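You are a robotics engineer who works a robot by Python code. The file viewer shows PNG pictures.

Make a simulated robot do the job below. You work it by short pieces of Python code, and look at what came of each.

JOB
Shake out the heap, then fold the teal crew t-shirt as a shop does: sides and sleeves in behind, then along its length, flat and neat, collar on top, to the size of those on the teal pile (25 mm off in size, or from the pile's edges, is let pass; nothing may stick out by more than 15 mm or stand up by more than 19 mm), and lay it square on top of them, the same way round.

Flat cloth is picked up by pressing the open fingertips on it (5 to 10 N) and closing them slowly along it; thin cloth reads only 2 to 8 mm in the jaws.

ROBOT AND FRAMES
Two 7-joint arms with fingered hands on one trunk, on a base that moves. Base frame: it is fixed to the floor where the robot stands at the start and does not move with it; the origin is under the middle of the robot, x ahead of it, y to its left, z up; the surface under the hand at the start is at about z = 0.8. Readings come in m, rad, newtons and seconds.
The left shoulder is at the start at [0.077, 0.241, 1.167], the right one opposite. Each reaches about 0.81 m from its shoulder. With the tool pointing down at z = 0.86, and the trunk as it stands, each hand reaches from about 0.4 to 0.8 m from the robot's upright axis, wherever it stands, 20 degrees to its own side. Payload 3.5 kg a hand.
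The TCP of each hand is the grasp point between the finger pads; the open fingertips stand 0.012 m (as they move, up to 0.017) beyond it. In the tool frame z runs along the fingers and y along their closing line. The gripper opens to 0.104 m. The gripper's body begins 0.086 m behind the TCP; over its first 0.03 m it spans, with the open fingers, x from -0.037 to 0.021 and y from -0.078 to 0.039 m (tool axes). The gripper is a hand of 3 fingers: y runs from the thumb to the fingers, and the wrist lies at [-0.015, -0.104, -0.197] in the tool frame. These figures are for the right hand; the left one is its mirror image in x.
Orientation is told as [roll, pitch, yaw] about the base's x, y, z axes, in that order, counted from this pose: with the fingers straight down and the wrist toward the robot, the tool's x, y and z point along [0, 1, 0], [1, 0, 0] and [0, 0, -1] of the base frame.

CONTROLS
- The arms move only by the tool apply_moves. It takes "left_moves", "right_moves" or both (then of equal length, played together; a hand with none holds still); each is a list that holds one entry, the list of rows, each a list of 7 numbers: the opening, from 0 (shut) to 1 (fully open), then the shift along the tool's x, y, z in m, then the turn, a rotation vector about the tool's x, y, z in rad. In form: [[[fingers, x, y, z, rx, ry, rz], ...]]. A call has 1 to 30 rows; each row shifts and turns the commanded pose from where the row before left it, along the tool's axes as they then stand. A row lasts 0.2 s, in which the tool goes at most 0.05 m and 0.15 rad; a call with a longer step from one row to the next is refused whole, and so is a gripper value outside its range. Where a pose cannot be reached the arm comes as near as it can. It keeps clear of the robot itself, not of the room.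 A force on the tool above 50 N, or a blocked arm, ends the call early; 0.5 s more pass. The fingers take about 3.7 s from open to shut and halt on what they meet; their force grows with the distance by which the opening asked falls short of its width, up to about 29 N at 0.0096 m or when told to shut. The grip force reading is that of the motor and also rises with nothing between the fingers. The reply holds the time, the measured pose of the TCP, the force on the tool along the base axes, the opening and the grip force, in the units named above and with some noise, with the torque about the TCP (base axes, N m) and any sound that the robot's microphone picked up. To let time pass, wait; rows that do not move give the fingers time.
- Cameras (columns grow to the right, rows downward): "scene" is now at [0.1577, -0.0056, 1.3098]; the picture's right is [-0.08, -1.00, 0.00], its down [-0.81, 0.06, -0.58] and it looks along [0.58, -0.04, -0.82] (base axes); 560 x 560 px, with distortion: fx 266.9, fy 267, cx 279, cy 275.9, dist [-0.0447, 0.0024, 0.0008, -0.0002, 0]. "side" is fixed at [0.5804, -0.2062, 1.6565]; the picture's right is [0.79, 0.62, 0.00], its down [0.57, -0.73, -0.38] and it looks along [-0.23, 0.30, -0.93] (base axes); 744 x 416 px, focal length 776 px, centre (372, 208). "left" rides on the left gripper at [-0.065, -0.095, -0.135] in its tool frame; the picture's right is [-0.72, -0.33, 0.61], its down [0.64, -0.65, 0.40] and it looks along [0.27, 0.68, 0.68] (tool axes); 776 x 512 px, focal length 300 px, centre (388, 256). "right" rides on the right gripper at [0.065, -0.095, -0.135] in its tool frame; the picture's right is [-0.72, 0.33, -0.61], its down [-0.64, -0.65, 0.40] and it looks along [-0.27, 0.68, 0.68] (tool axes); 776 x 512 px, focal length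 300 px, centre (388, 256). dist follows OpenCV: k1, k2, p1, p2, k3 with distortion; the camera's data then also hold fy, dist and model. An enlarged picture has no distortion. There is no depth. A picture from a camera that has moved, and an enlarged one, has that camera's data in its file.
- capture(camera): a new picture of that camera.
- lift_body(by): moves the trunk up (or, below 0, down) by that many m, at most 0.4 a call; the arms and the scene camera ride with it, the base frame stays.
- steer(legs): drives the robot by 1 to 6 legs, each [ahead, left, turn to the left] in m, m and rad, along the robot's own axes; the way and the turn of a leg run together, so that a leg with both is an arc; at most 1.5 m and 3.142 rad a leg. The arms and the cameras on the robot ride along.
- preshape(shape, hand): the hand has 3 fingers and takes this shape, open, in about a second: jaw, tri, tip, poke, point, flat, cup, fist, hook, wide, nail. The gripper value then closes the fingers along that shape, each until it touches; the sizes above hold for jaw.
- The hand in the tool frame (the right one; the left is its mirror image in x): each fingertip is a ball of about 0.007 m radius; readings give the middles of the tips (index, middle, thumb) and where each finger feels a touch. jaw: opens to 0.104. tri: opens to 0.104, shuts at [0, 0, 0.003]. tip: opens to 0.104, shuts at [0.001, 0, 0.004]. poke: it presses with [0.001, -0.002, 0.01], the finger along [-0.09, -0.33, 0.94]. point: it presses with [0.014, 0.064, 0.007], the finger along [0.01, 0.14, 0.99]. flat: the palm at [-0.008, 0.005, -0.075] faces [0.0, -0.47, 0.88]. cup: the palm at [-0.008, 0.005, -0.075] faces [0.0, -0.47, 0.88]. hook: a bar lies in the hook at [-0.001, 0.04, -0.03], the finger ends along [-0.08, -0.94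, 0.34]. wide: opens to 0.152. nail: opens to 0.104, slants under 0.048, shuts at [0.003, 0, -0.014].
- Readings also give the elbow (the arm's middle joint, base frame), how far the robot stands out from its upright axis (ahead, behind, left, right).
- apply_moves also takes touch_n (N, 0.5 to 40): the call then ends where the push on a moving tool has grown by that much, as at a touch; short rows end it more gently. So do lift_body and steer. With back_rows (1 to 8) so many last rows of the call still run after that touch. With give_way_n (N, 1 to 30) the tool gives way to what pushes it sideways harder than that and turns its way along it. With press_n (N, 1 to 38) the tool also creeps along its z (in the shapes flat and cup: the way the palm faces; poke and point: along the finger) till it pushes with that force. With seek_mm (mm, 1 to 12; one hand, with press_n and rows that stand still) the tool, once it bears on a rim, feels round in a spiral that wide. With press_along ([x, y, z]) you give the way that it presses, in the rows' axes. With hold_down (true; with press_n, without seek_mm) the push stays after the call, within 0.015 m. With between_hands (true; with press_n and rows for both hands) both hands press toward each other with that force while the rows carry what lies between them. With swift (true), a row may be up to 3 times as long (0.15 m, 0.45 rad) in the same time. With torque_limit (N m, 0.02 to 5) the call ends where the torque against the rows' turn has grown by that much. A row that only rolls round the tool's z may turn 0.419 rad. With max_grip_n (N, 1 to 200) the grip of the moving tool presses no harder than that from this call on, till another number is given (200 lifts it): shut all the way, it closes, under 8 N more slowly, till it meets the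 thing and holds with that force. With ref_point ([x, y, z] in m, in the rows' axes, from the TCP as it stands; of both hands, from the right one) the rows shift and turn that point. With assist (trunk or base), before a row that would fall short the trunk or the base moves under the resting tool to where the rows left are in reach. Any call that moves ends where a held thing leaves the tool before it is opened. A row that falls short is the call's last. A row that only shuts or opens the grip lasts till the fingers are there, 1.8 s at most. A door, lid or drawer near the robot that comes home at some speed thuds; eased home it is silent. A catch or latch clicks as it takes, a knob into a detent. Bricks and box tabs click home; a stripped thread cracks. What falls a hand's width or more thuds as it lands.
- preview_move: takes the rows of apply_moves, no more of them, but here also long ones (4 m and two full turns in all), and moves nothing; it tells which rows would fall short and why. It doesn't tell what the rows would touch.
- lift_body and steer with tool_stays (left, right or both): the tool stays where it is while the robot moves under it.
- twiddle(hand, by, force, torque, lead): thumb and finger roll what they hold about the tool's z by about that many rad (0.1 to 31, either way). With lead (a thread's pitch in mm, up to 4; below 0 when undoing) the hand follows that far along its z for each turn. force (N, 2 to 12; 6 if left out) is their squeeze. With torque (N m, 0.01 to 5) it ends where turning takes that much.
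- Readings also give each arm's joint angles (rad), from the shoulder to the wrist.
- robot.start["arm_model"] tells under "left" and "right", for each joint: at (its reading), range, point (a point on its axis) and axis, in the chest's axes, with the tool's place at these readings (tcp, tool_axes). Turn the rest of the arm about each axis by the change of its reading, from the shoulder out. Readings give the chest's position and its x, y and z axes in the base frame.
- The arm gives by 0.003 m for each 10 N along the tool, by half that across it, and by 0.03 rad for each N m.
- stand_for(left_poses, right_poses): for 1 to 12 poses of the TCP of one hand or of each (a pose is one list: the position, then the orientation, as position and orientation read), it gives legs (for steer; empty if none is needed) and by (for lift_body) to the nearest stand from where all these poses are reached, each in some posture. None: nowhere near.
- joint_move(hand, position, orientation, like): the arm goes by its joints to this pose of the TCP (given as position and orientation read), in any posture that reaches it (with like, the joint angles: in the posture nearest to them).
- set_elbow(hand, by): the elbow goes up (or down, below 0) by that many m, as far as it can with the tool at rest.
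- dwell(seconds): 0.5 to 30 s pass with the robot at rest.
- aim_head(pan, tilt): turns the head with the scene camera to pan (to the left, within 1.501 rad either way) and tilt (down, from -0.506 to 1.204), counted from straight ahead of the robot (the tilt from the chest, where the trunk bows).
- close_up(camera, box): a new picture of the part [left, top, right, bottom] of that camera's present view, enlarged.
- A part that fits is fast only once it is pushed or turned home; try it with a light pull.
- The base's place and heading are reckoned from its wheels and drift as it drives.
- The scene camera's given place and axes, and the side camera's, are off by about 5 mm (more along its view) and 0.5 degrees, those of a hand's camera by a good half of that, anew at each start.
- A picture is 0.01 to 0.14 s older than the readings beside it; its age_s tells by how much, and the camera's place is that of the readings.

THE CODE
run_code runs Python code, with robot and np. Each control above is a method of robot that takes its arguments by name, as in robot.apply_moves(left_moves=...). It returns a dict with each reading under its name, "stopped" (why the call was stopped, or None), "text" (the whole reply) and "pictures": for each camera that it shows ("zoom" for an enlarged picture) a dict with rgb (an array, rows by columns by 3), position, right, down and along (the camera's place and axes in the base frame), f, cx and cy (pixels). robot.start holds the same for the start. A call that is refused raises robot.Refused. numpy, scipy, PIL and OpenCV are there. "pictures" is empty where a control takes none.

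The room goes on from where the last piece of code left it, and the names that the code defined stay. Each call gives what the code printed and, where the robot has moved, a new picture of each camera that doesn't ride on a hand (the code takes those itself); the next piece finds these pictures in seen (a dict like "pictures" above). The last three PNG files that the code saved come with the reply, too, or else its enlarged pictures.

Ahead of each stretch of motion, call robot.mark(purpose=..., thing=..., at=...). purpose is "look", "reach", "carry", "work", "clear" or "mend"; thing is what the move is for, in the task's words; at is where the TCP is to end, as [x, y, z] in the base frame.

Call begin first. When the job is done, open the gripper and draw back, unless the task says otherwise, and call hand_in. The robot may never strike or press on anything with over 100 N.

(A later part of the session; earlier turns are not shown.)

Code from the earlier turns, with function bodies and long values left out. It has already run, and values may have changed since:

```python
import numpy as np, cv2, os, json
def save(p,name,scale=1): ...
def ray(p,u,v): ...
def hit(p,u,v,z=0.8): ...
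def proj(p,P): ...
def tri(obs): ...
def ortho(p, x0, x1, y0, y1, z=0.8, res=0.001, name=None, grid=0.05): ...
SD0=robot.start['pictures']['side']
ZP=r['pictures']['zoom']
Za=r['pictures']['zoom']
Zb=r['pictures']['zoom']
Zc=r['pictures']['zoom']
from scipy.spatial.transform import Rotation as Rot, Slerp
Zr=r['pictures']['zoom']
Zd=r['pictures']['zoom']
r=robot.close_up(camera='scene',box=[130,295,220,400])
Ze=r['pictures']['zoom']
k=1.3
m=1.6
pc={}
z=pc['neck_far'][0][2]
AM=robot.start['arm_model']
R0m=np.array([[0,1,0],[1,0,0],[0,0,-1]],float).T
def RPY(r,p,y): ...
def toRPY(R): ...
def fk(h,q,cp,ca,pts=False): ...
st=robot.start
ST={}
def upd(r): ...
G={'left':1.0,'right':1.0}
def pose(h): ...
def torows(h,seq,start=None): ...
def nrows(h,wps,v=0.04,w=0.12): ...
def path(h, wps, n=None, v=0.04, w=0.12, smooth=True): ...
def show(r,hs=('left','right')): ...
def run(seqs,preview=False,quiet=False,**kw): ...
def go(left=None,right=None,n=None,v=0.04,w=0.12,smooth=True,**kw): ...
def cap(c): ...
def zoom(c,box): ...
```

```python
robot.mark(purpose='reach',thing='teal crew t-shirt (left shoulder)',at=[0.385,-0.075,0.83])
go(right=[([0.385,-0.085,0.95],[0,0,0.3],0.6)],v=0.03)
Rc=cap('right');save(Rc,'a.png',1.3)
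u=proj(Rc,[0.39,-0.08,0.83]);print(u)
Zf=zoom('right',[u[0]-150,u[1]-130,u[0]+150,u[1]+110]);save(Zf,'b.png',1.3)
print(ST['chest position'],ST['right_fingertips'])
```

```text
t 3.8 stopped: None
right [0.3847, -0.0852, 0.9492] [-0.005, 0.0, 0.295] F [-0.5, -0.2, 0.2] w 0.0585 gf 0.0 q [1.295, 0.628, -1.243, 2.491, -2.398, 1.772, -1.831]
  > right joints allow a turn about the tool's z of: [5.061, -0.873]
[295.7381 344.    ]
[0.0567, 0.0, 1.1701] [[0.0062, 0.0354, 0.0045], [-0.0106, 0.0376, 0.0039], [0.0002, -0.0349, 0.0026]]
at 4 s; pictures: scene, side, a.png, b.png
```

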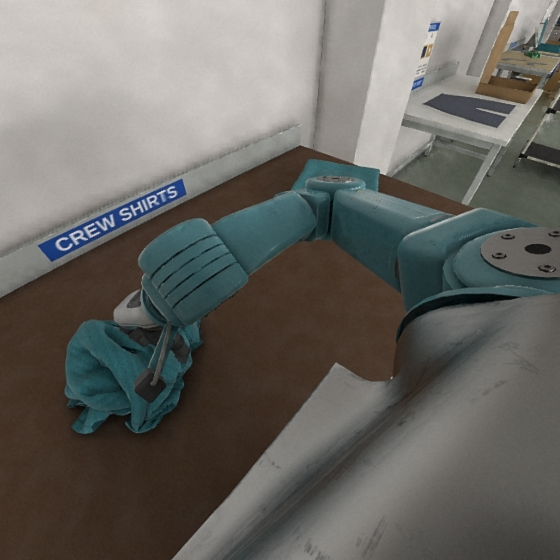

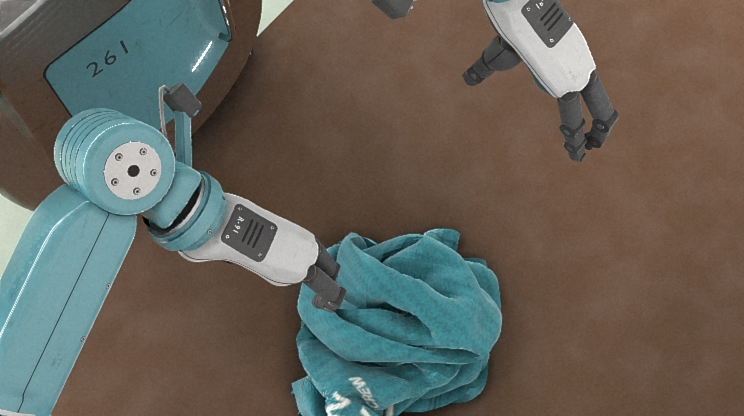

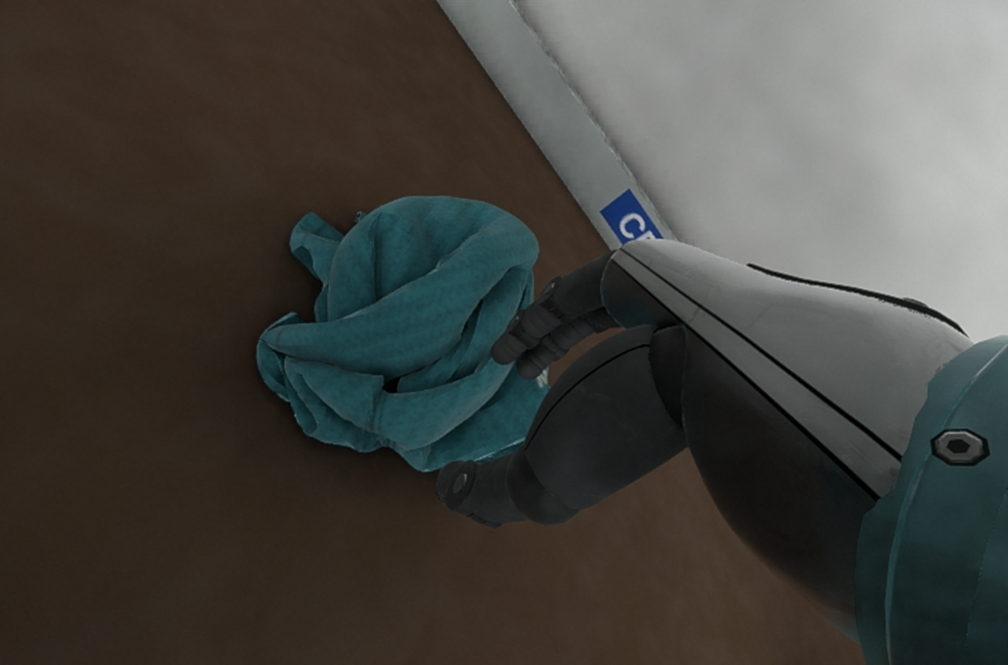

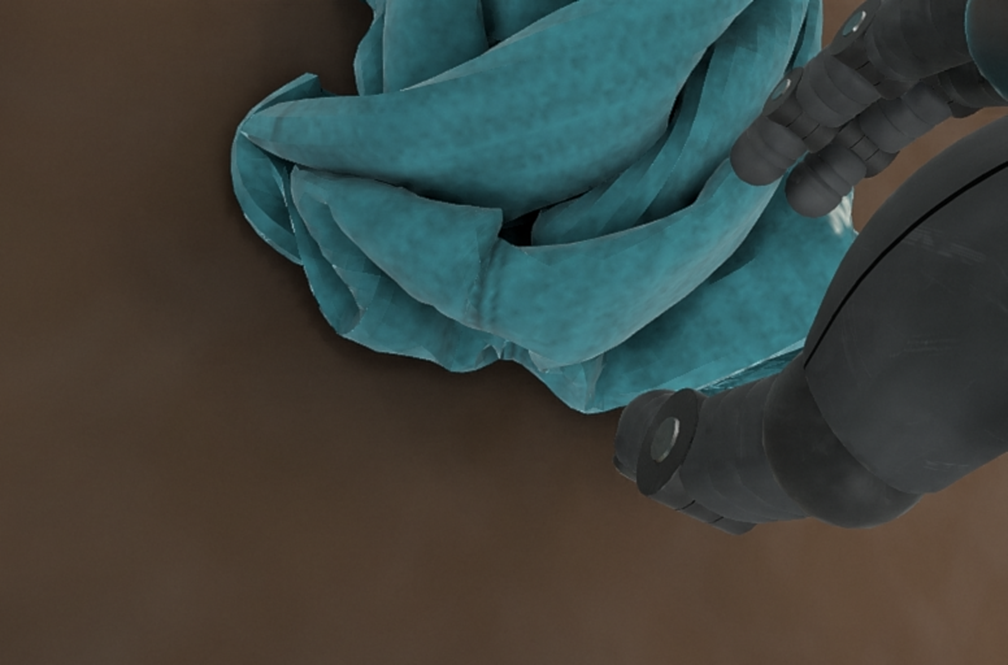

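```python
print('tip',tri([(Zf,503/1.3,358/1.3),(Ze,512/1.6,697/1.6)]))
print('corner',tri([(Zf,587/1.3,412/1.3),(Ze,597/1.6,568/1.6)]))
print('armpit',tri([(Zf,500/1.3,209/1.3),(Ze,262/1.6,738/1.6)]))
print('bump',tri([(Zf,455/1.3,372/1.3),(Ze,525/1.6,765/1.6)]))
print('cuff',tri([(Zf,295/1.3,168/1.3),(Zc,510/1.6,685/1.6)]))
print('hemtip',tri([(Zf,243/1.3,128/1.3),(Zc,465/1.6,745/1.6)]))
print('fold',tri([(Zf,548/1.3,368/1.3),(Ze,478/1.6,668/1.6)]))
Zg=zoom('right',[u[0]-50,u[1]-50,u[0]+50,u[1]+30]);save(Zg,'b.png',1.3)
print(ST['right_elbow'])
```

```text
tip (array([ 0.3886, -0.0787,  0.8332]), array([0.0003, 0.0003]))
corner (array([ 0.3965, -0.1081,  0.838 ]), array([0.0006, 0.0006]))
armpit (array([ 0.2777, -0.0497,  1.0785]), array([0.0004, 0.0004]))
bump (array([ 0.3751, -0.0723,  0.8321]), array([0.0006, 0.0006]))
cuff (array([0.3833, 0.0073, 0.8161]), array([0.0022, 0.0022]))
hemtip (array([0.3839, 0.029 , 0.8031]), array([0.0025, 0.0025]))
fold (array([ 0.3501, -0.0747,  0.9273]), array([0.0017, 0.0017]))
[0.316, -0.396, 1.066]
at 4 s; pictures: b.png
```

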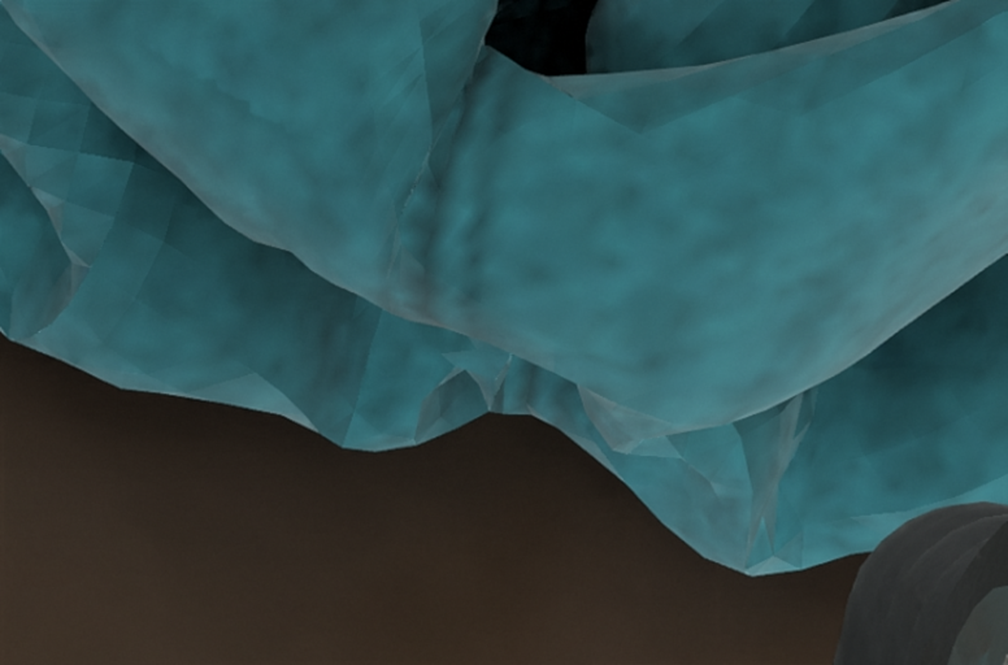

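```python
robot.mark(purpose='reach',thing='teal crew t-shirt (left shoulder)',at=[0.393,-0.092,0.82])
go(right=[([0.392,-0.092,0.88],[0,0,0.35],0.6)],v=0.035,quiet=True)
r=go(right=[([0.393,-0.092,0.82],[0,0,0.35],0.6)],v=0.012,touch_n=5)
Rc=cap('right');u=proj(Rc,ST['right_position']);save(zoom('right',[u[0]-130,u[1]-110,u[0]+130,u[1]+90]),'a.png',1.3)
print(r['text'])
```

```text
t 8.0 stopped: stopped in row 6 (right hand): the force on the tool changed by as much as was asked; the commanded pose now lies on the row's line, as far along as the tool got
right [0.3937, -0.0914, 0.8233] [0.0, -0.012, 0.353] F [-0.8, 0.3, 3.4] w 0.0633 gf 0.0 q [1.045, 0.73, -1.468, 2.323, -2.8, 1.403, -1.922]
  > right joints allow a turn about the tool's z of: [0.698, -0.873]
  > stopped in row 6 (right hand): the force on the tool changed by as much as was asked; the commanded pose now lies on the row's line, as far along as the tool got
t: 8.0
left_position: [0.4791, 0.1516, 1.0332]
left_orientation: [-0.002, 0.0, -0.002]
left_force: [0.3, 0.3, -0.1]
left_ft_torque: [-0.03, 0.03, -0.03]
left_grip_width: 0.1036
left_finger_force: 0.0
left_shape: jaw
left_fingertips: [[-0.0063, 0.0575, 0.0039], [0.0107, 0.0592, 0.004], [-0.0001, -0.0592, 0.0012]]
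left_joint angles: [1.634, 0.763, -1.225, 2.206, 1.037, -1.705, 1.311]
left_elbow: [0.313, 0.429, 1.154]
right_position: [0.3937, -0.0914, 0.8233]
right_orientation: [0.0, -0.012, 0.353]
right_force: [-0.8, 0.3, 3.4]
right_ft_torque: [0.01, -0.2, -0.01]
right_grip_width: 0.0633
right_finger_force: 0.0
right_shape: jaw
right_fingertips: [[0.0061, 0.0389, 0.0038], [-0.0111, 0.0398, 0.0049], [0.0001, -0.0389, 0.0033]]
right_joint angles: [1.045, 0.73, -1.468, 2.323, -2.8, 1.403, -1.922]
right_elbow: [0.267, -0.42, 1.015]
right joints allow a turn about the tool's z of: [0.698, -0.873]
trunk travel left (down, up): [-0.264, 0.49]
robot x, y, heading: [-0.0043, -0.0005, -0.001]
stands out: [0.56, 0.24, 0.5, 0.48]
chest position: [0.0566, 0.0001, 1.1701]
chest axes: [[0.9875, 0.0, -0.1577], [0.0, 1.0, 0.0], [0.1577, 0.0, 0.9875]]
head pan, tilt: [-0.85, 0.848]
stopped in row 6 (right hand): the force on the tool changed by as much as was asked; the commanded pose now lies on the row's line, as far along as the tool got
at 8 s; pictures: scene, side, a.png
```

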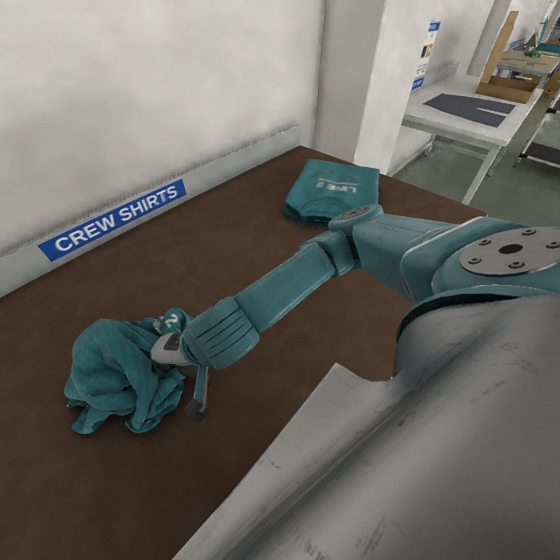

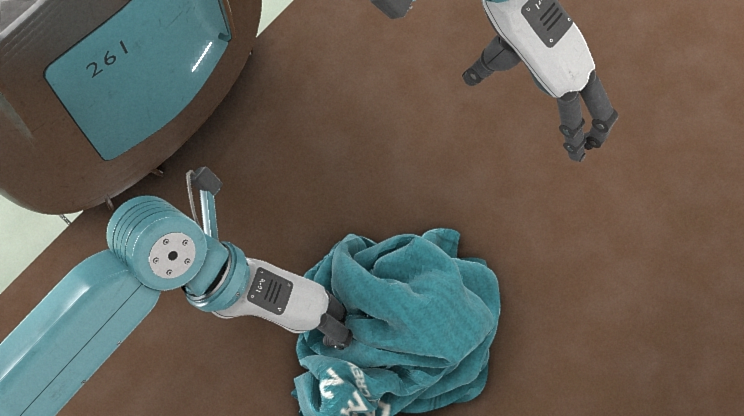

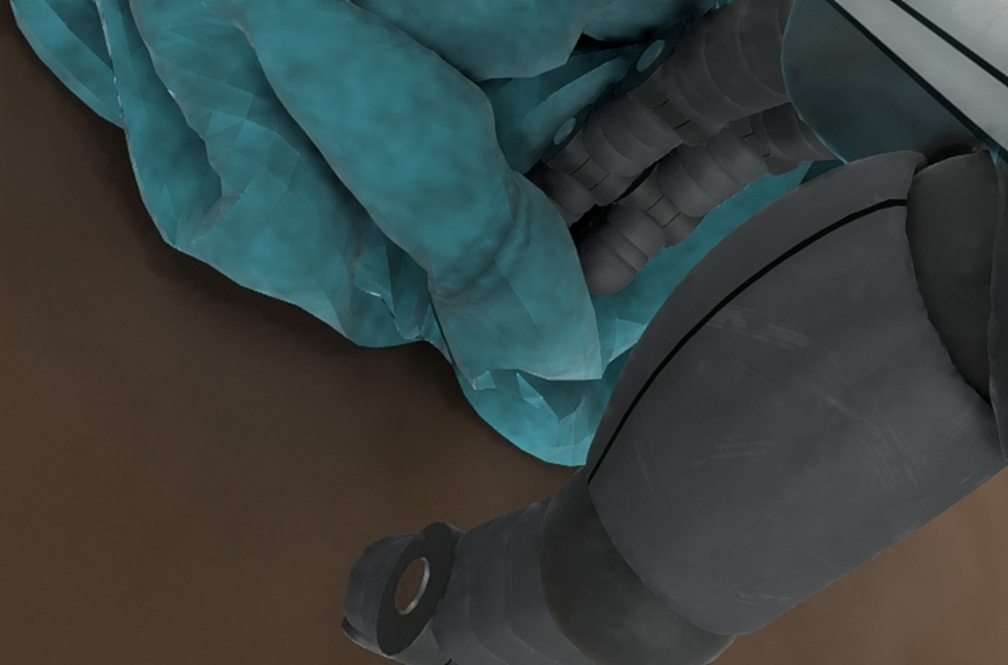

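```python
def grip(vals,n=1,**kw):
    a={}
    for h,g in vals.items():
        gs=np.linspace(G[h],g,n+1)[1:]
        a[h+'_moves']=[[[float(x),0,0,0,0,0,0] for x in gs]]
    r=upd(robot.apply_moves(**a,**kw))
    for h,g in vals.items(): G[h]=g
    show(r,list(vals));return r
robot.mark(purpose='work',thing='teal crew t-shirt (pinch left shoulder)',at=ST['right_position'])
r=grip({'right':0.0},n=6)
print(r['text'])
Rc=cap('right');u=proj(Rc,ST['right_position']);save(zoom('right',[u[0]-130,u[1]-110,u[0]+130,u[1]+90]),'a.png',1.3)
```

```text
t 11.9 stopped: None
right [0.3934, -0.0915, 0.8234] [0.003, -0.002, 0.353] F [1.0, 0.8, 3.2] w 0.0118 gf 28.9 q [1.047, 0.731, -1.463, 2.321, -2.782, 1.4, -1.925]
  > left_mean force: [0.39, 0.25, -0.06]
  > right_mean force: [1.17, 0.66, 3.03]
  > right joints allow a turn about the tool's z of: [0.698, -0.873]
t: 11.9
left_position: [0.4793, 0.1517, 1.0332]
left_orientation: [-0.002, 0.0, -0.002]
left_force: [0.4, 0.1, -0.1]
left_mean force: [0.39, 0.25, -0.06]
left_ft_torque: [0.0, 0.03, -0.01]
left_grip_width: 0.1036
left_finger_force: 0.1
left_shape: jaw
left_fingertips: [[-0.0063, 0.0575, 0.0039], [0.0107, 0.0592, 0.004], [-0.0001, -0.0592, 0.0012]]
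left_joint angles: [1.634, 0.763, -1.225, 2.206, 1.037, -1.705, 1.311]
left_elbow: [0.313, 0.429, 1.154]
right_position: [0.3934, -0.0915, 0.8234]
right_orientation: [0.003, -0.002, 0.353]
right_force: [1.0, 0.8, 3.2]
right_mean force: [1.17, 0.66, 3.03]
right_ft_torque: [-0.04, -0.04, -0.02]
right_grip_width: 0.0118
right_finger_force: 28.9
right_shape: jaw
right_fingertips: [[0.002, 0.0101, 0.0025], [-0.0108, 0.0118, 0.0022], [-0.0009, -0.0064, -0.0007]]
right_joint angles: [1.047, 0.731, -1.463, 2.321, -2.782, 1.4, -1.925]
right_elbow: [0.268, -0.421, 1.016]
right joints allow a turn about the tool's z of: [0.698, -0.873]
trunk travel left (down, up): [-0.264, 0.49]
robot x, y, heading: [-0.0043, -0.0005, -0.001]
stands out: [0.56, 0.24, 0.5, 0.48]
chest position: [0.0568, 0.0001, 1.1701]
chest axes: [[0.9875, 0.0, -0.1579], [0.0, 1.0, -0.0001], [0.1579, 0.0001, 0.9875]]
head pan, tilt: [-0.85, 0.848]
at 12 s; pictures: scene, side, a.png
```

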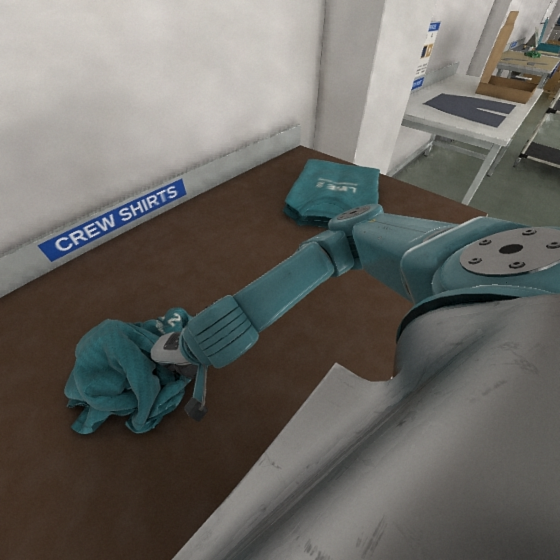

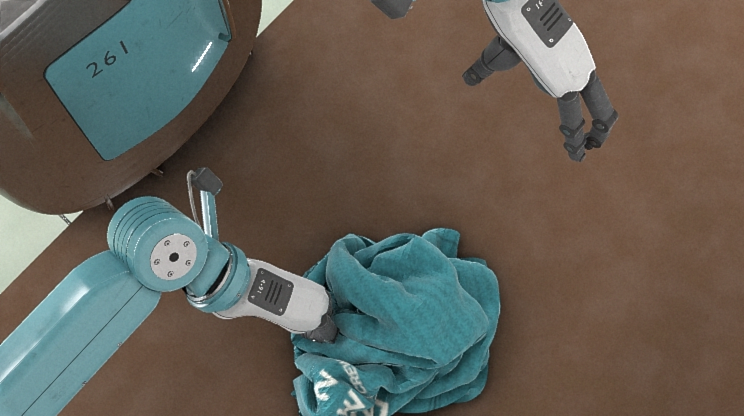

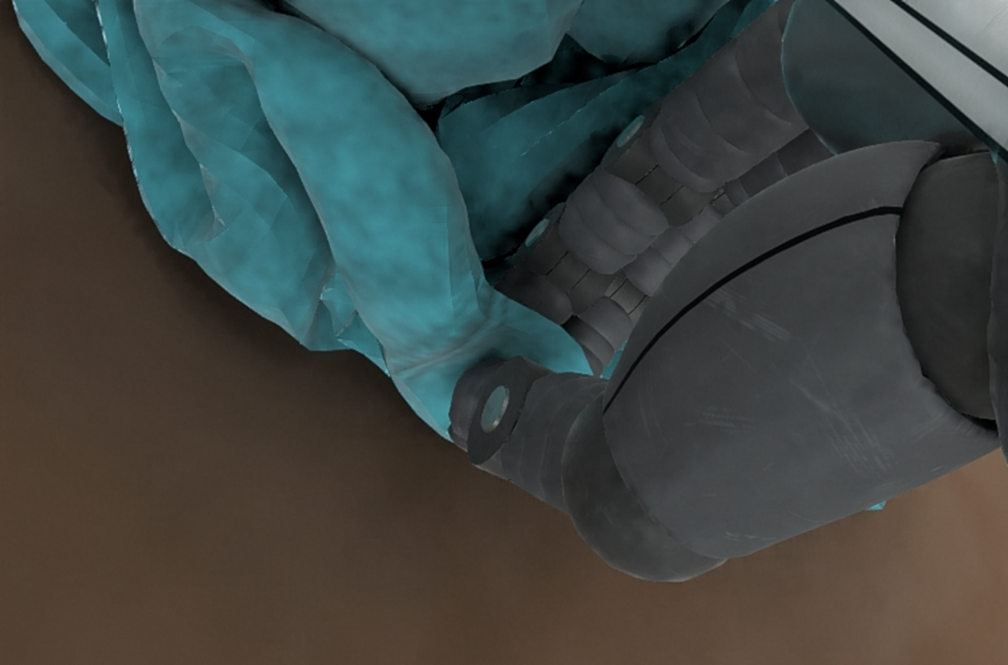

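```python
robot.mark(purpose='carry',thing='teal crew t-shirt (lift to shake out)',at=[0.54,-0.03,1.5])
go(right=[([0.41,-0.085,0.92],[0,0,0.35],0),([0.53,-0.04,1.15],[0,-0.35,0.35],0)],left=[([0.48,0.30,1.03],[0,-0.2,-0.3],1)],v=0.03)
upd(robot.aim_head(pan=-0.05,tilt=0.6))
r=upd(robot.lift_body(by=0.35));show(r)
print(ST['chest position'],ST['chest axes'])
S=cap('scene');save(S,'a.png',1.6);print(proj(S,SD0['position']))
save(cap('left'),'b.png',1.3)
```

```text
t 15.2 stopped: None
left [0.48, 0.2998, 1.0301] [-0.005, -0.197, -0.297] F [0.2, -0.1, 0.1] w 0.1036 gf 0.0 q [1.424, 1.449, -1.107, 2.265, 1.194, -0.993, 0.625]
right [0.5313, -0.0411, 1.1487] [0.0, -0.344, 0.34] F [-0.7, 0.1, 0.1] w 0.003 gf 29.1 q [1.681, 0.473, -1.04, 2.025, -2.288, 1.585, -2.138]
  > left joints allow a turn about the tool's z of: [3.491, -2.269]
  > right joints allow a turn about the tool's z of: [5.585, -0.698]
t 21.5 stopped: None
left [0.4801, 0.2999, 1.3793] [0.003, -0.201, -0.297] F [0.2, 0.5, -0.3] w 0.1036 gf 0.1 q [0.967, 1.21, -0.738, 2.061, 1.127, -1.127, 0.483]
right [0.5317, -0.0405, 1.4976] [0.0, -0.347, 0.34] F [-0.2, 0.6, -1.0] w 0.003 gf 29.0 q [1.696, 0.506, -1.295, 1.817, -2.21, 1.3, -2.14]
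[0.0018, 0.0, 1.5202] [[1.0, 0.0, -0.0045], [0.0, 1.0, 0.0], [0.0045, 0.0, 1.0]]
[387.9482 124.1964]
at 22 s; pictures: scene, side, a.png, b.png
```

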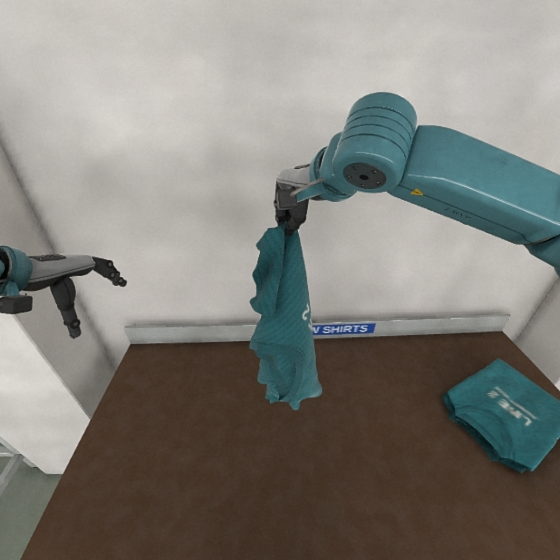

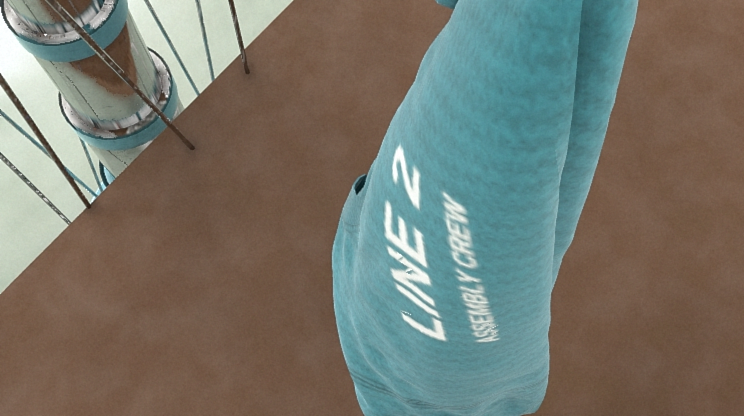

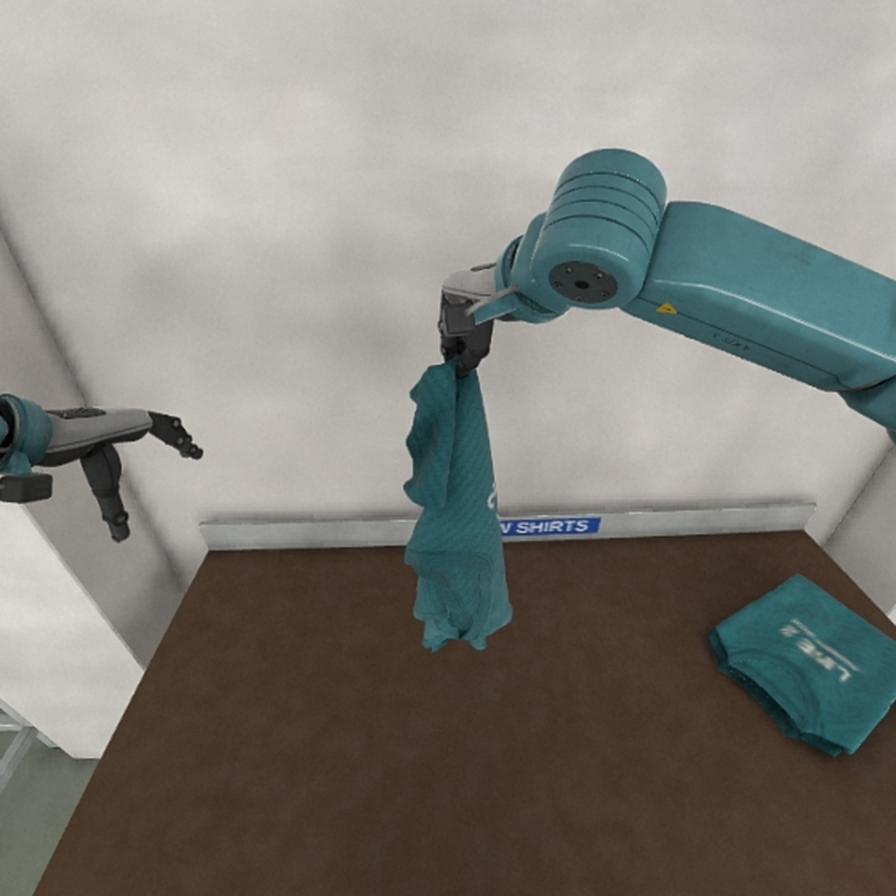

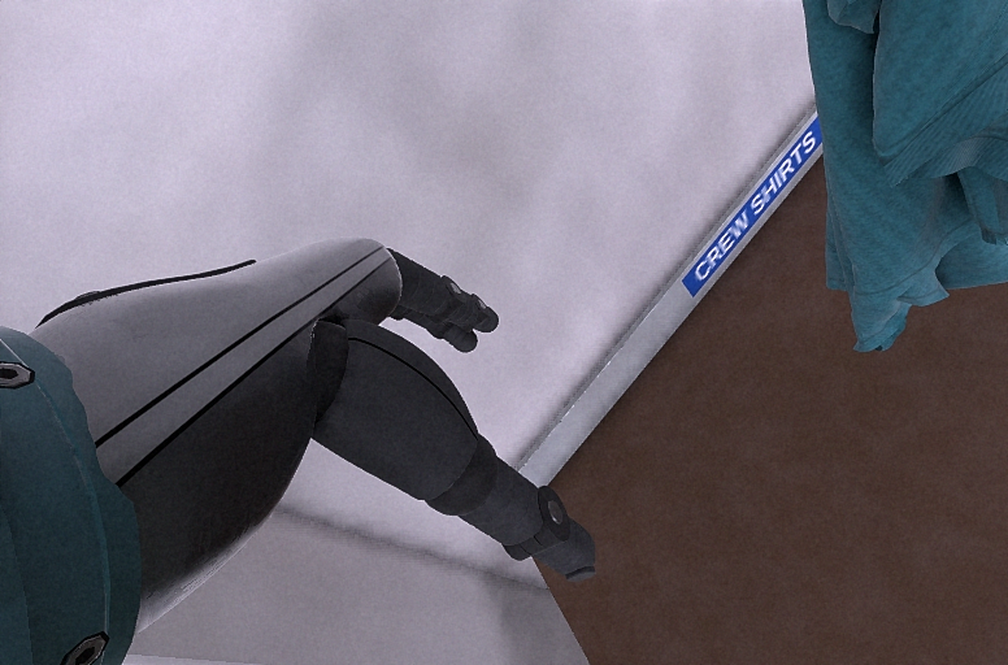

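```python
Zh=zoom('scene',[190,215,390,415]);save(Zh,'a.png',1.8)
ZP2=zoom('scene',[430,345,560,480])
Rc=cap('right');save(Rc,'b.png',1.3)
Lc=cap('left')
Zl=zoom('left',[560,0,776,290]);save(Zl,'c.png',1.4)
S2=S
```

```text
at 25 s; pictures: a.png, b.png, c.png
```

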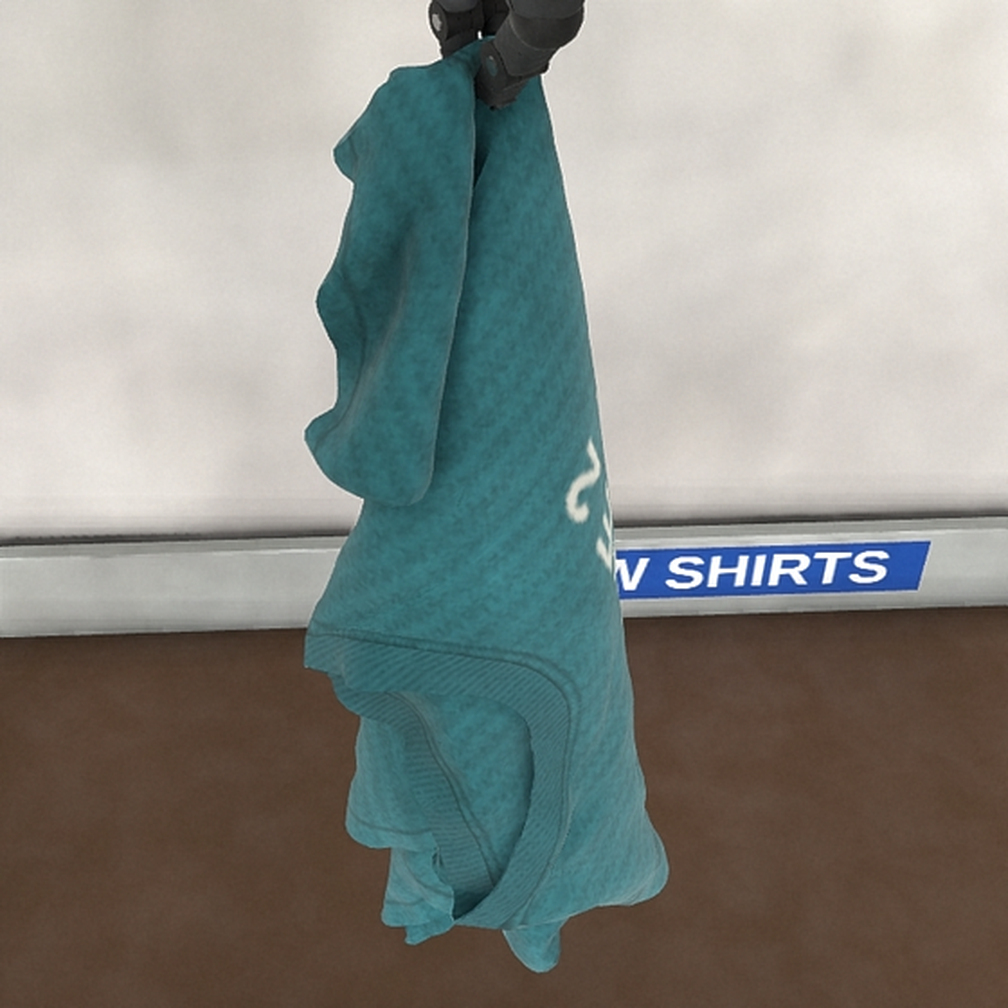

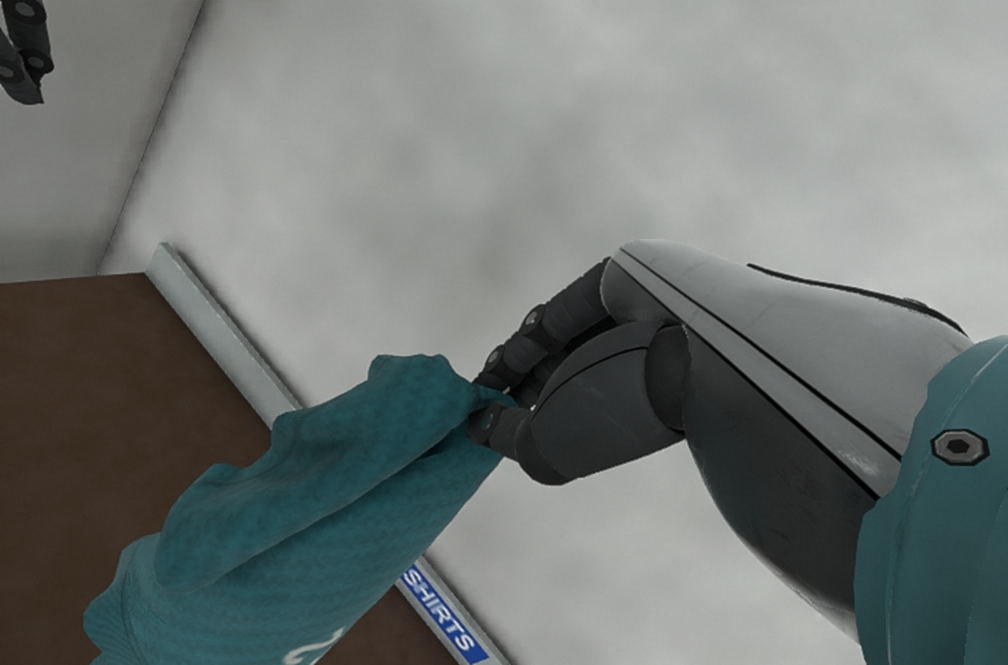

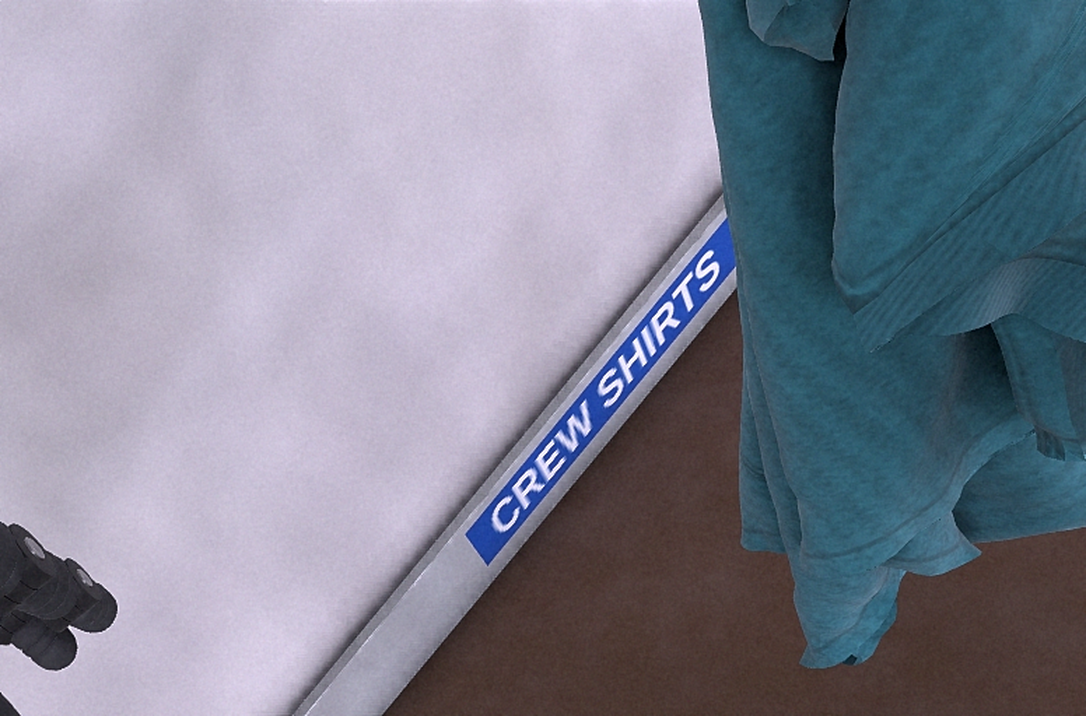

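```python
Zi=zoom('scene',[250,340,335,425]);save(Zi,'a.png',1.8)
Zj=zoom('side',[320,270,580,416]);save(Zj,'b.png',1.4)
save(ZP2,'c.png',1.6)
SD=cap('side')
print('2',tri([(Zh,583/1.8,480/1.8),(SD,408,168)]))
```

```text
2 (array([ 0.4996, -0.0789,  1.3337]), array([0.0014, 0.0014]))
at 25 s; pictures: a.png, b.png, c.png
```

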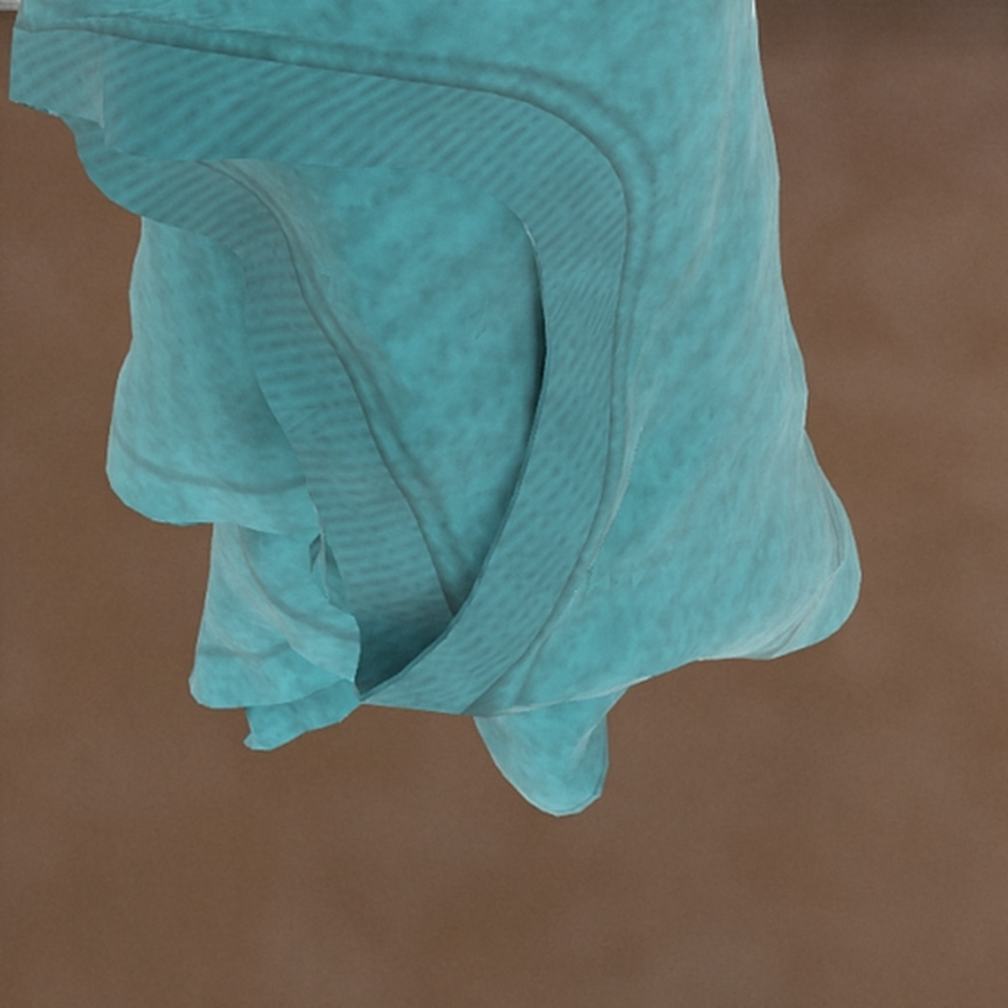

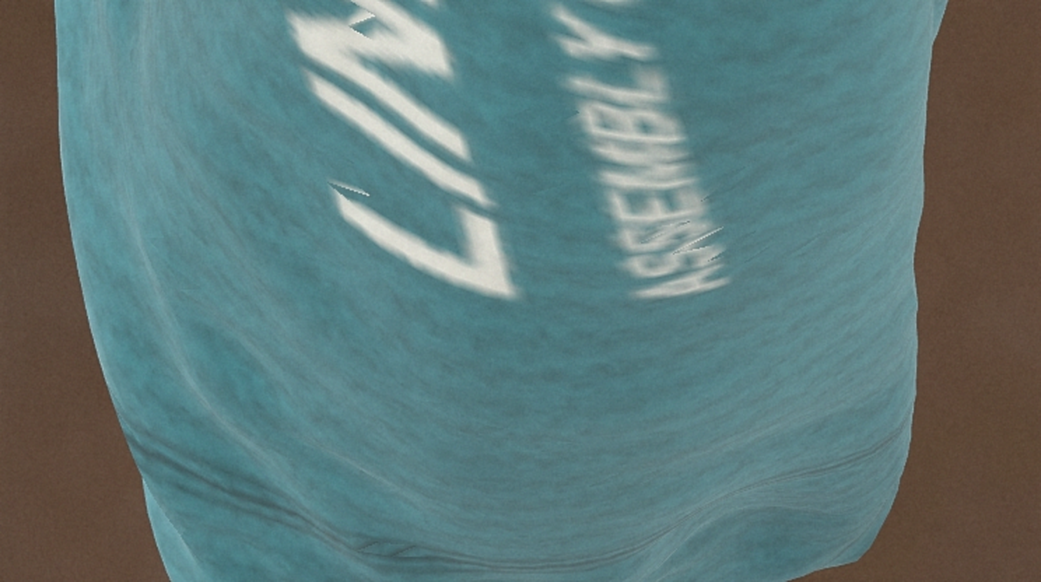

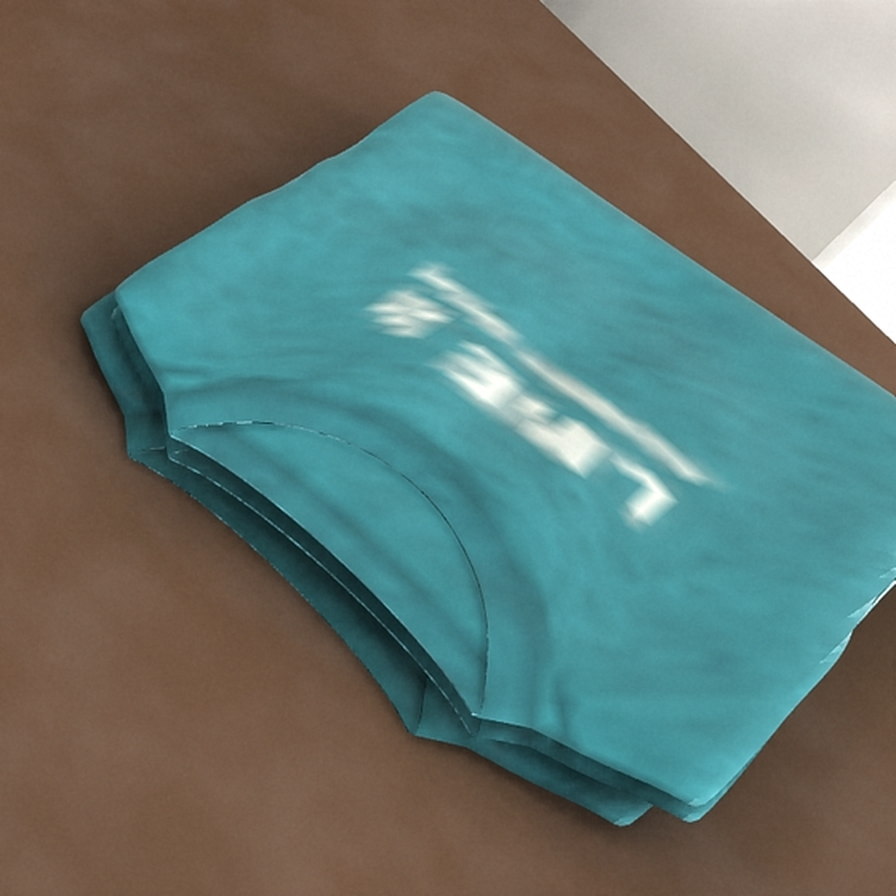

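```python
print('tip',tri([(Zi,785/1.8,648/1.8),(Zj,128/1.4,440/1.4)]))
print('tip b',tri([(Zi,845/1.8,555/1.8),(Zj,380/1.4,550/1.4)]))
print('L neck',tri([(Zh,306/1.8,665/1.8),(Zl,872/1.4,350/1.4)]))
print('hem low',tri([(Zi,260/1.8,748/1.8),(Zl,850/1.4,664/1.4)]))
print('R neck',tri([(Zi,360/1.8,698/1.8),(Zl,1060/1.4,458/1.4)]))
print('L',tri([(Zh,612/1.8,555/1.8),(SD,412,215)]))
for z in (1.05,1.1,1.15,1.2): print(z,hit(Zi,785/1.8,648/1.8,z),hit(Zi,480/1.8,712/1.8,z),hit(Zi,560/1.8,812/1.8,z))
Zm=zoom('left',[676,130,776,280]);save(Zm,'c.png',1.4)
```

```text
tip (array([ 0.5025, -0.1301,  1.0242]), array([0.0028, 0.0028]))
tip b (array([ 0.5456, -0.133 ,  1.009 ]), array([0.0185, 0.0185]))
L neck (array([0.4981, 0.0371, 1.2314]), array([0.0007, 0.0007]))
hem low (array([ 0.5701, -0.0071,  0.8842]), array([0.0036, 0.0036]))
R neck (array([ 0.4754, -0.0303,  1.0845]), array([0.0128, 0.0128]))
L (array([ 0.5038, -0.088 ,  1.291 ]), array([0.0083, 0.0083]))
1.05 [ 0.4882 -0.1228  1.05  ] [ 0.4769 -0.0538  1.05  ] [ 0.4538 -0.0688  1.05  ]
1.1 [ 0.4583 -0.1136  1.1   ] [ 0.4478 -0.05    1.1   ] [ 0.4266 -0.0638  1.1   ]
1.15 [ 0.4283 -0.1044  1.15  ] [ 0.4188 -0.0462  1.15  ] [ 0.3993 -0.0589  1.15  ]
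1.2 [ 0.3984 -0.0953  1.2   ] [ 0.3897 -0.0424  1.2   ] [ 0.372  -0.0539  1.2   ]
at 25 s; pictures: c.png
```

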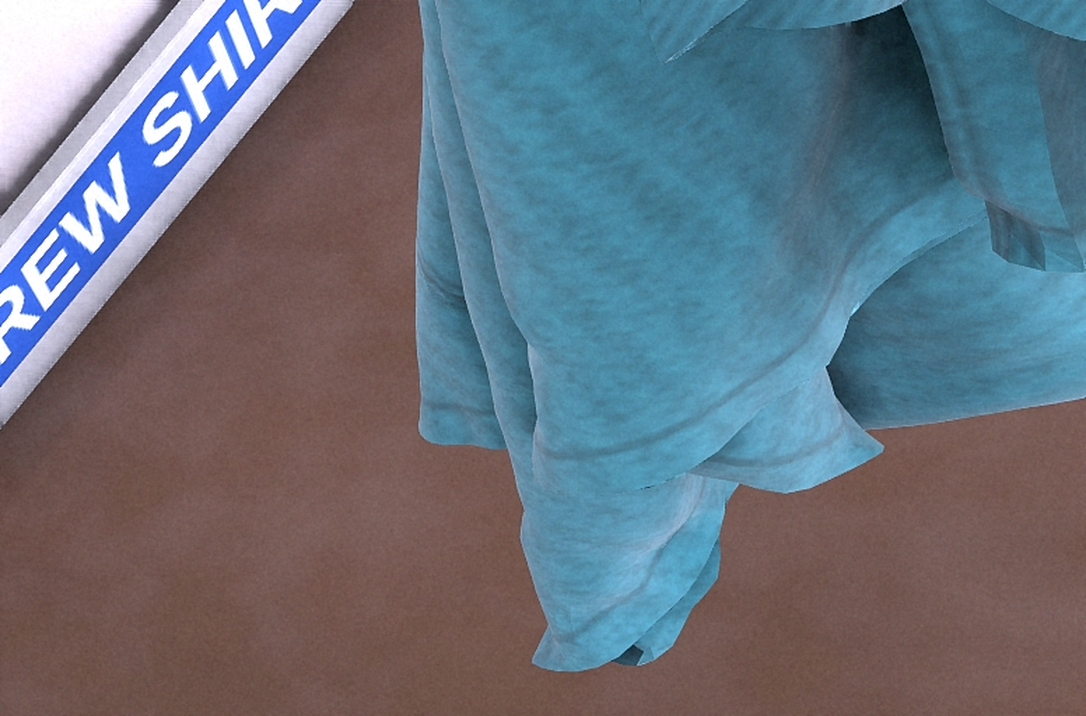

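```python
def frame(z,y):
    z=np.array(z,float);z/=np.linalg.norm(z);y=np.array(y,float);y-=z*(y@z);y/=np.linalg.norm(y)
    return np.stack([np.cross(y,z),y,z],1)
from scipy.optimize import least_squares
def ik(h,P,R,cp,ca,q0,wq=0.02):
    lo,hi=np.array(AM[h]['range']).T;lo=lo+0.03;hi=hi-0.03;q0=np.clip(q0,lo+1e-3,hi-1e-3)
    def f(q):
        p,r=fk(h,q,cp,ca);return np.r_[(p-P)*10,Rot.from_matrix(r@R.T).as_rotvec()*2,(q-q0)*wq]
    s=least_squares(f,q0,bounds=(lo,hi),max_nfev=60);p,r=fk(h,s.x,cp,ca)
    return s.x,np.linalg.norm(p-P),Rot.from_matrix(r@R.T).magnitude()
RgL=frame([0.3,-0.72,0.62],[0.9,0.4,0])
tipg=np.array([0.52,-0.05,1.22])
pre=tipg-0.13*RgL[:,2]
print(toRPY(RgL),pre)
mid=frame([0.4,-0.9,-0.2],[0.9,0.4,0])
go(left=[([0.46,0.2,1.2],mid,0.8),(pre,RgL,0.7),(tipg,RgL,0.7)],right=[([0.55,0.03,1.68],[0,-0.7,0.34],0)],preview=True,w=0.14)
q=np.array(ST['left_joint angles'])
for p,R,g in path('left',[([0.46,0.2,1.2],mid,0.8),(pre,RgL,0.7),(tipg,RgL,0.7)],n=8):
    q,e1,e2=ik('left',p,R,np.array(ST['chest position']),ST['chest axes'],q);print(q.round(2),round(e1,3),round(e2,3))
```

```text
[-2.2425 -0.0114  0.4039] [0.4809 0.0439 1.1391]
preview 20 rows: left hand would fall short: row 17 (row 17: the arm is stretched; short by 0.021 m and 0.087 rad; the last pose is in reach with the trunk moved by -0.1 m; with assist the robot looks for a place from which the rows are in reach)
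left fingertips at the last pose, as now bent (base frame): [[0.571, -0.026, 1.228], [0.577, -0.036, 1.216], [0.465, -0.075, 1.222]]
right fingertips at the last pose, as now bent (base frame): [[0.556, 0.039, 1.683], [0.563, 0.023, 1.684], [0.545, 0.028, 1.675]]
[ 0.74  1.28 -0.73  2.08  1.11 -0.79  0.75] 0.0 0.0
[ 0.46  1.27 -0.67  2.06  0.97 -0.47  1.05] 0.0 0.0
[ 0.12  1.08 -0.46  1.98  0.85 -0.28  1.21] 0.0 0.0
[-0.02  0.83 -0.43  1.86  0.85 -0.08  1.24] 0.0 0.0
[ 0.1   0.68 -0.71  1.57  0.75  0.37  1.45] 0.0 0.0
[ 0.27  0.36 -0.89  1.06  0.62  0.87  1.7 ] 0.0 0.0
[ 0.52 -0.12 -0.92  0.21  0.59  1.37  1.97] 0.005 0.026
[ 0.61 -0.27 -0.9   0.2   0.6   1.26  1.87] 0.004 0.02
at 25 s; pictures: scene, side
```

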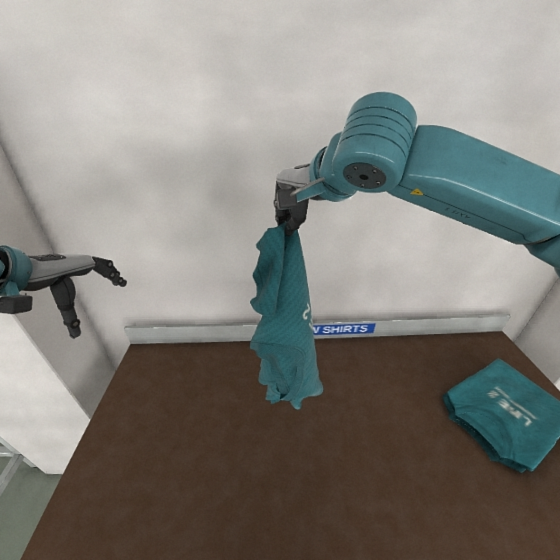

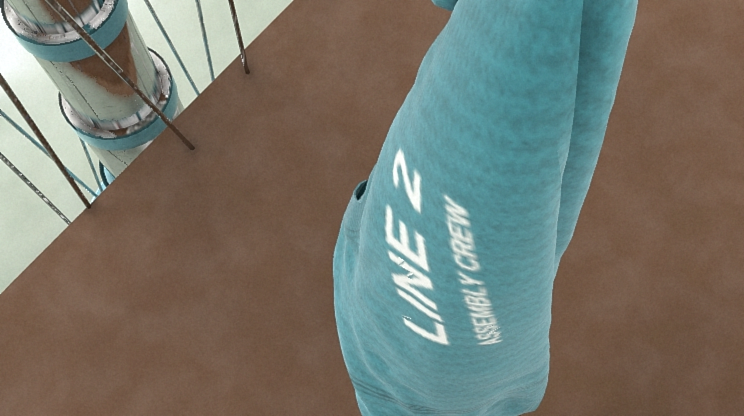

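```python
RH=np.array([0.51,0.09,1.75])
tipg=RH+np.array([-0.03,-0.08,-0.46])
pre=tipg-0.13*RgL[:,2]
go(left=[([0.45,0.24,1.24],mid,0.8),(pre,RgL,0.7),(tipg,RgL,0.7)],right=[(RH,[0,-0.75,0.45],0)],preview=True,w=0.14)
q=np.array(ST['left_joint angles'])
for p,R,g in path('left',[([0.45,0.24,1.24],mid,0.8),(pre,RgL,0.7),(tipg,RgL,0.7)],n=8):
    q,e1,e2=ik('left',p,R,np.array(ST['chest position']),ST['chest axes'],q);print(q.round(2),round(e1,3),round(e2,3))
print(ik('right',RH,RPY(0,-0.75,0.45),np.array(ST['chest position']),ST['chest axes'],ST['right_joint angles']))
```

```text
preview 20 rows: every row is in reach
left fingertips at the last pose, as now bent (base frame): [[0.532, 0.034, 1.298], [0.537, 0.024, 1.285], [0.425, -0.015, 1.292]]
right fingertips at the last pose, as now bent (base frame): [[0.514, 0.099, 1.753], [0.523, 0.084, 1.755], [0.506, 0.087, 1.745]]
[ 0.76  1.32 -0.73  2.07  1.17 -0.78  0.72] 0.0 0.0
[ 0.54  1.37 -0.74  2.06  1.1  -0.42  1.  ] 0.0 0.0
[ 0.11  1.25 -0.46  2.02  0.96 -0.19  1.23] 0.0 0.0
[-0.09  1.01 -0.34  1.95  0.97 -0.05  1.27] 0.0 0.0
[-0.01  0.87 -0.59  1.78  0.87  0.33  1.45] 0.0 0.0
[ 0.11  0.62 -0.77  1.5   0.73  0.72  1.63] 0.0 0.0
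[ 0.22  0.33 -0.85  1.22  0.68  0.98  1.73] 0.0 0.0
[ 0.27  0.17 -0.82  1.3   0.71  0.79  1.57] 0.0 0.0
(array([ 2.078 ,  0.1156, -1.1589,  1.3735, -2.2409,  1.2112, -2.2088]), np.float64(1.862625707898204e-05), 8.786274214002122e-05)
at 25 s; pictures: scene, side
```

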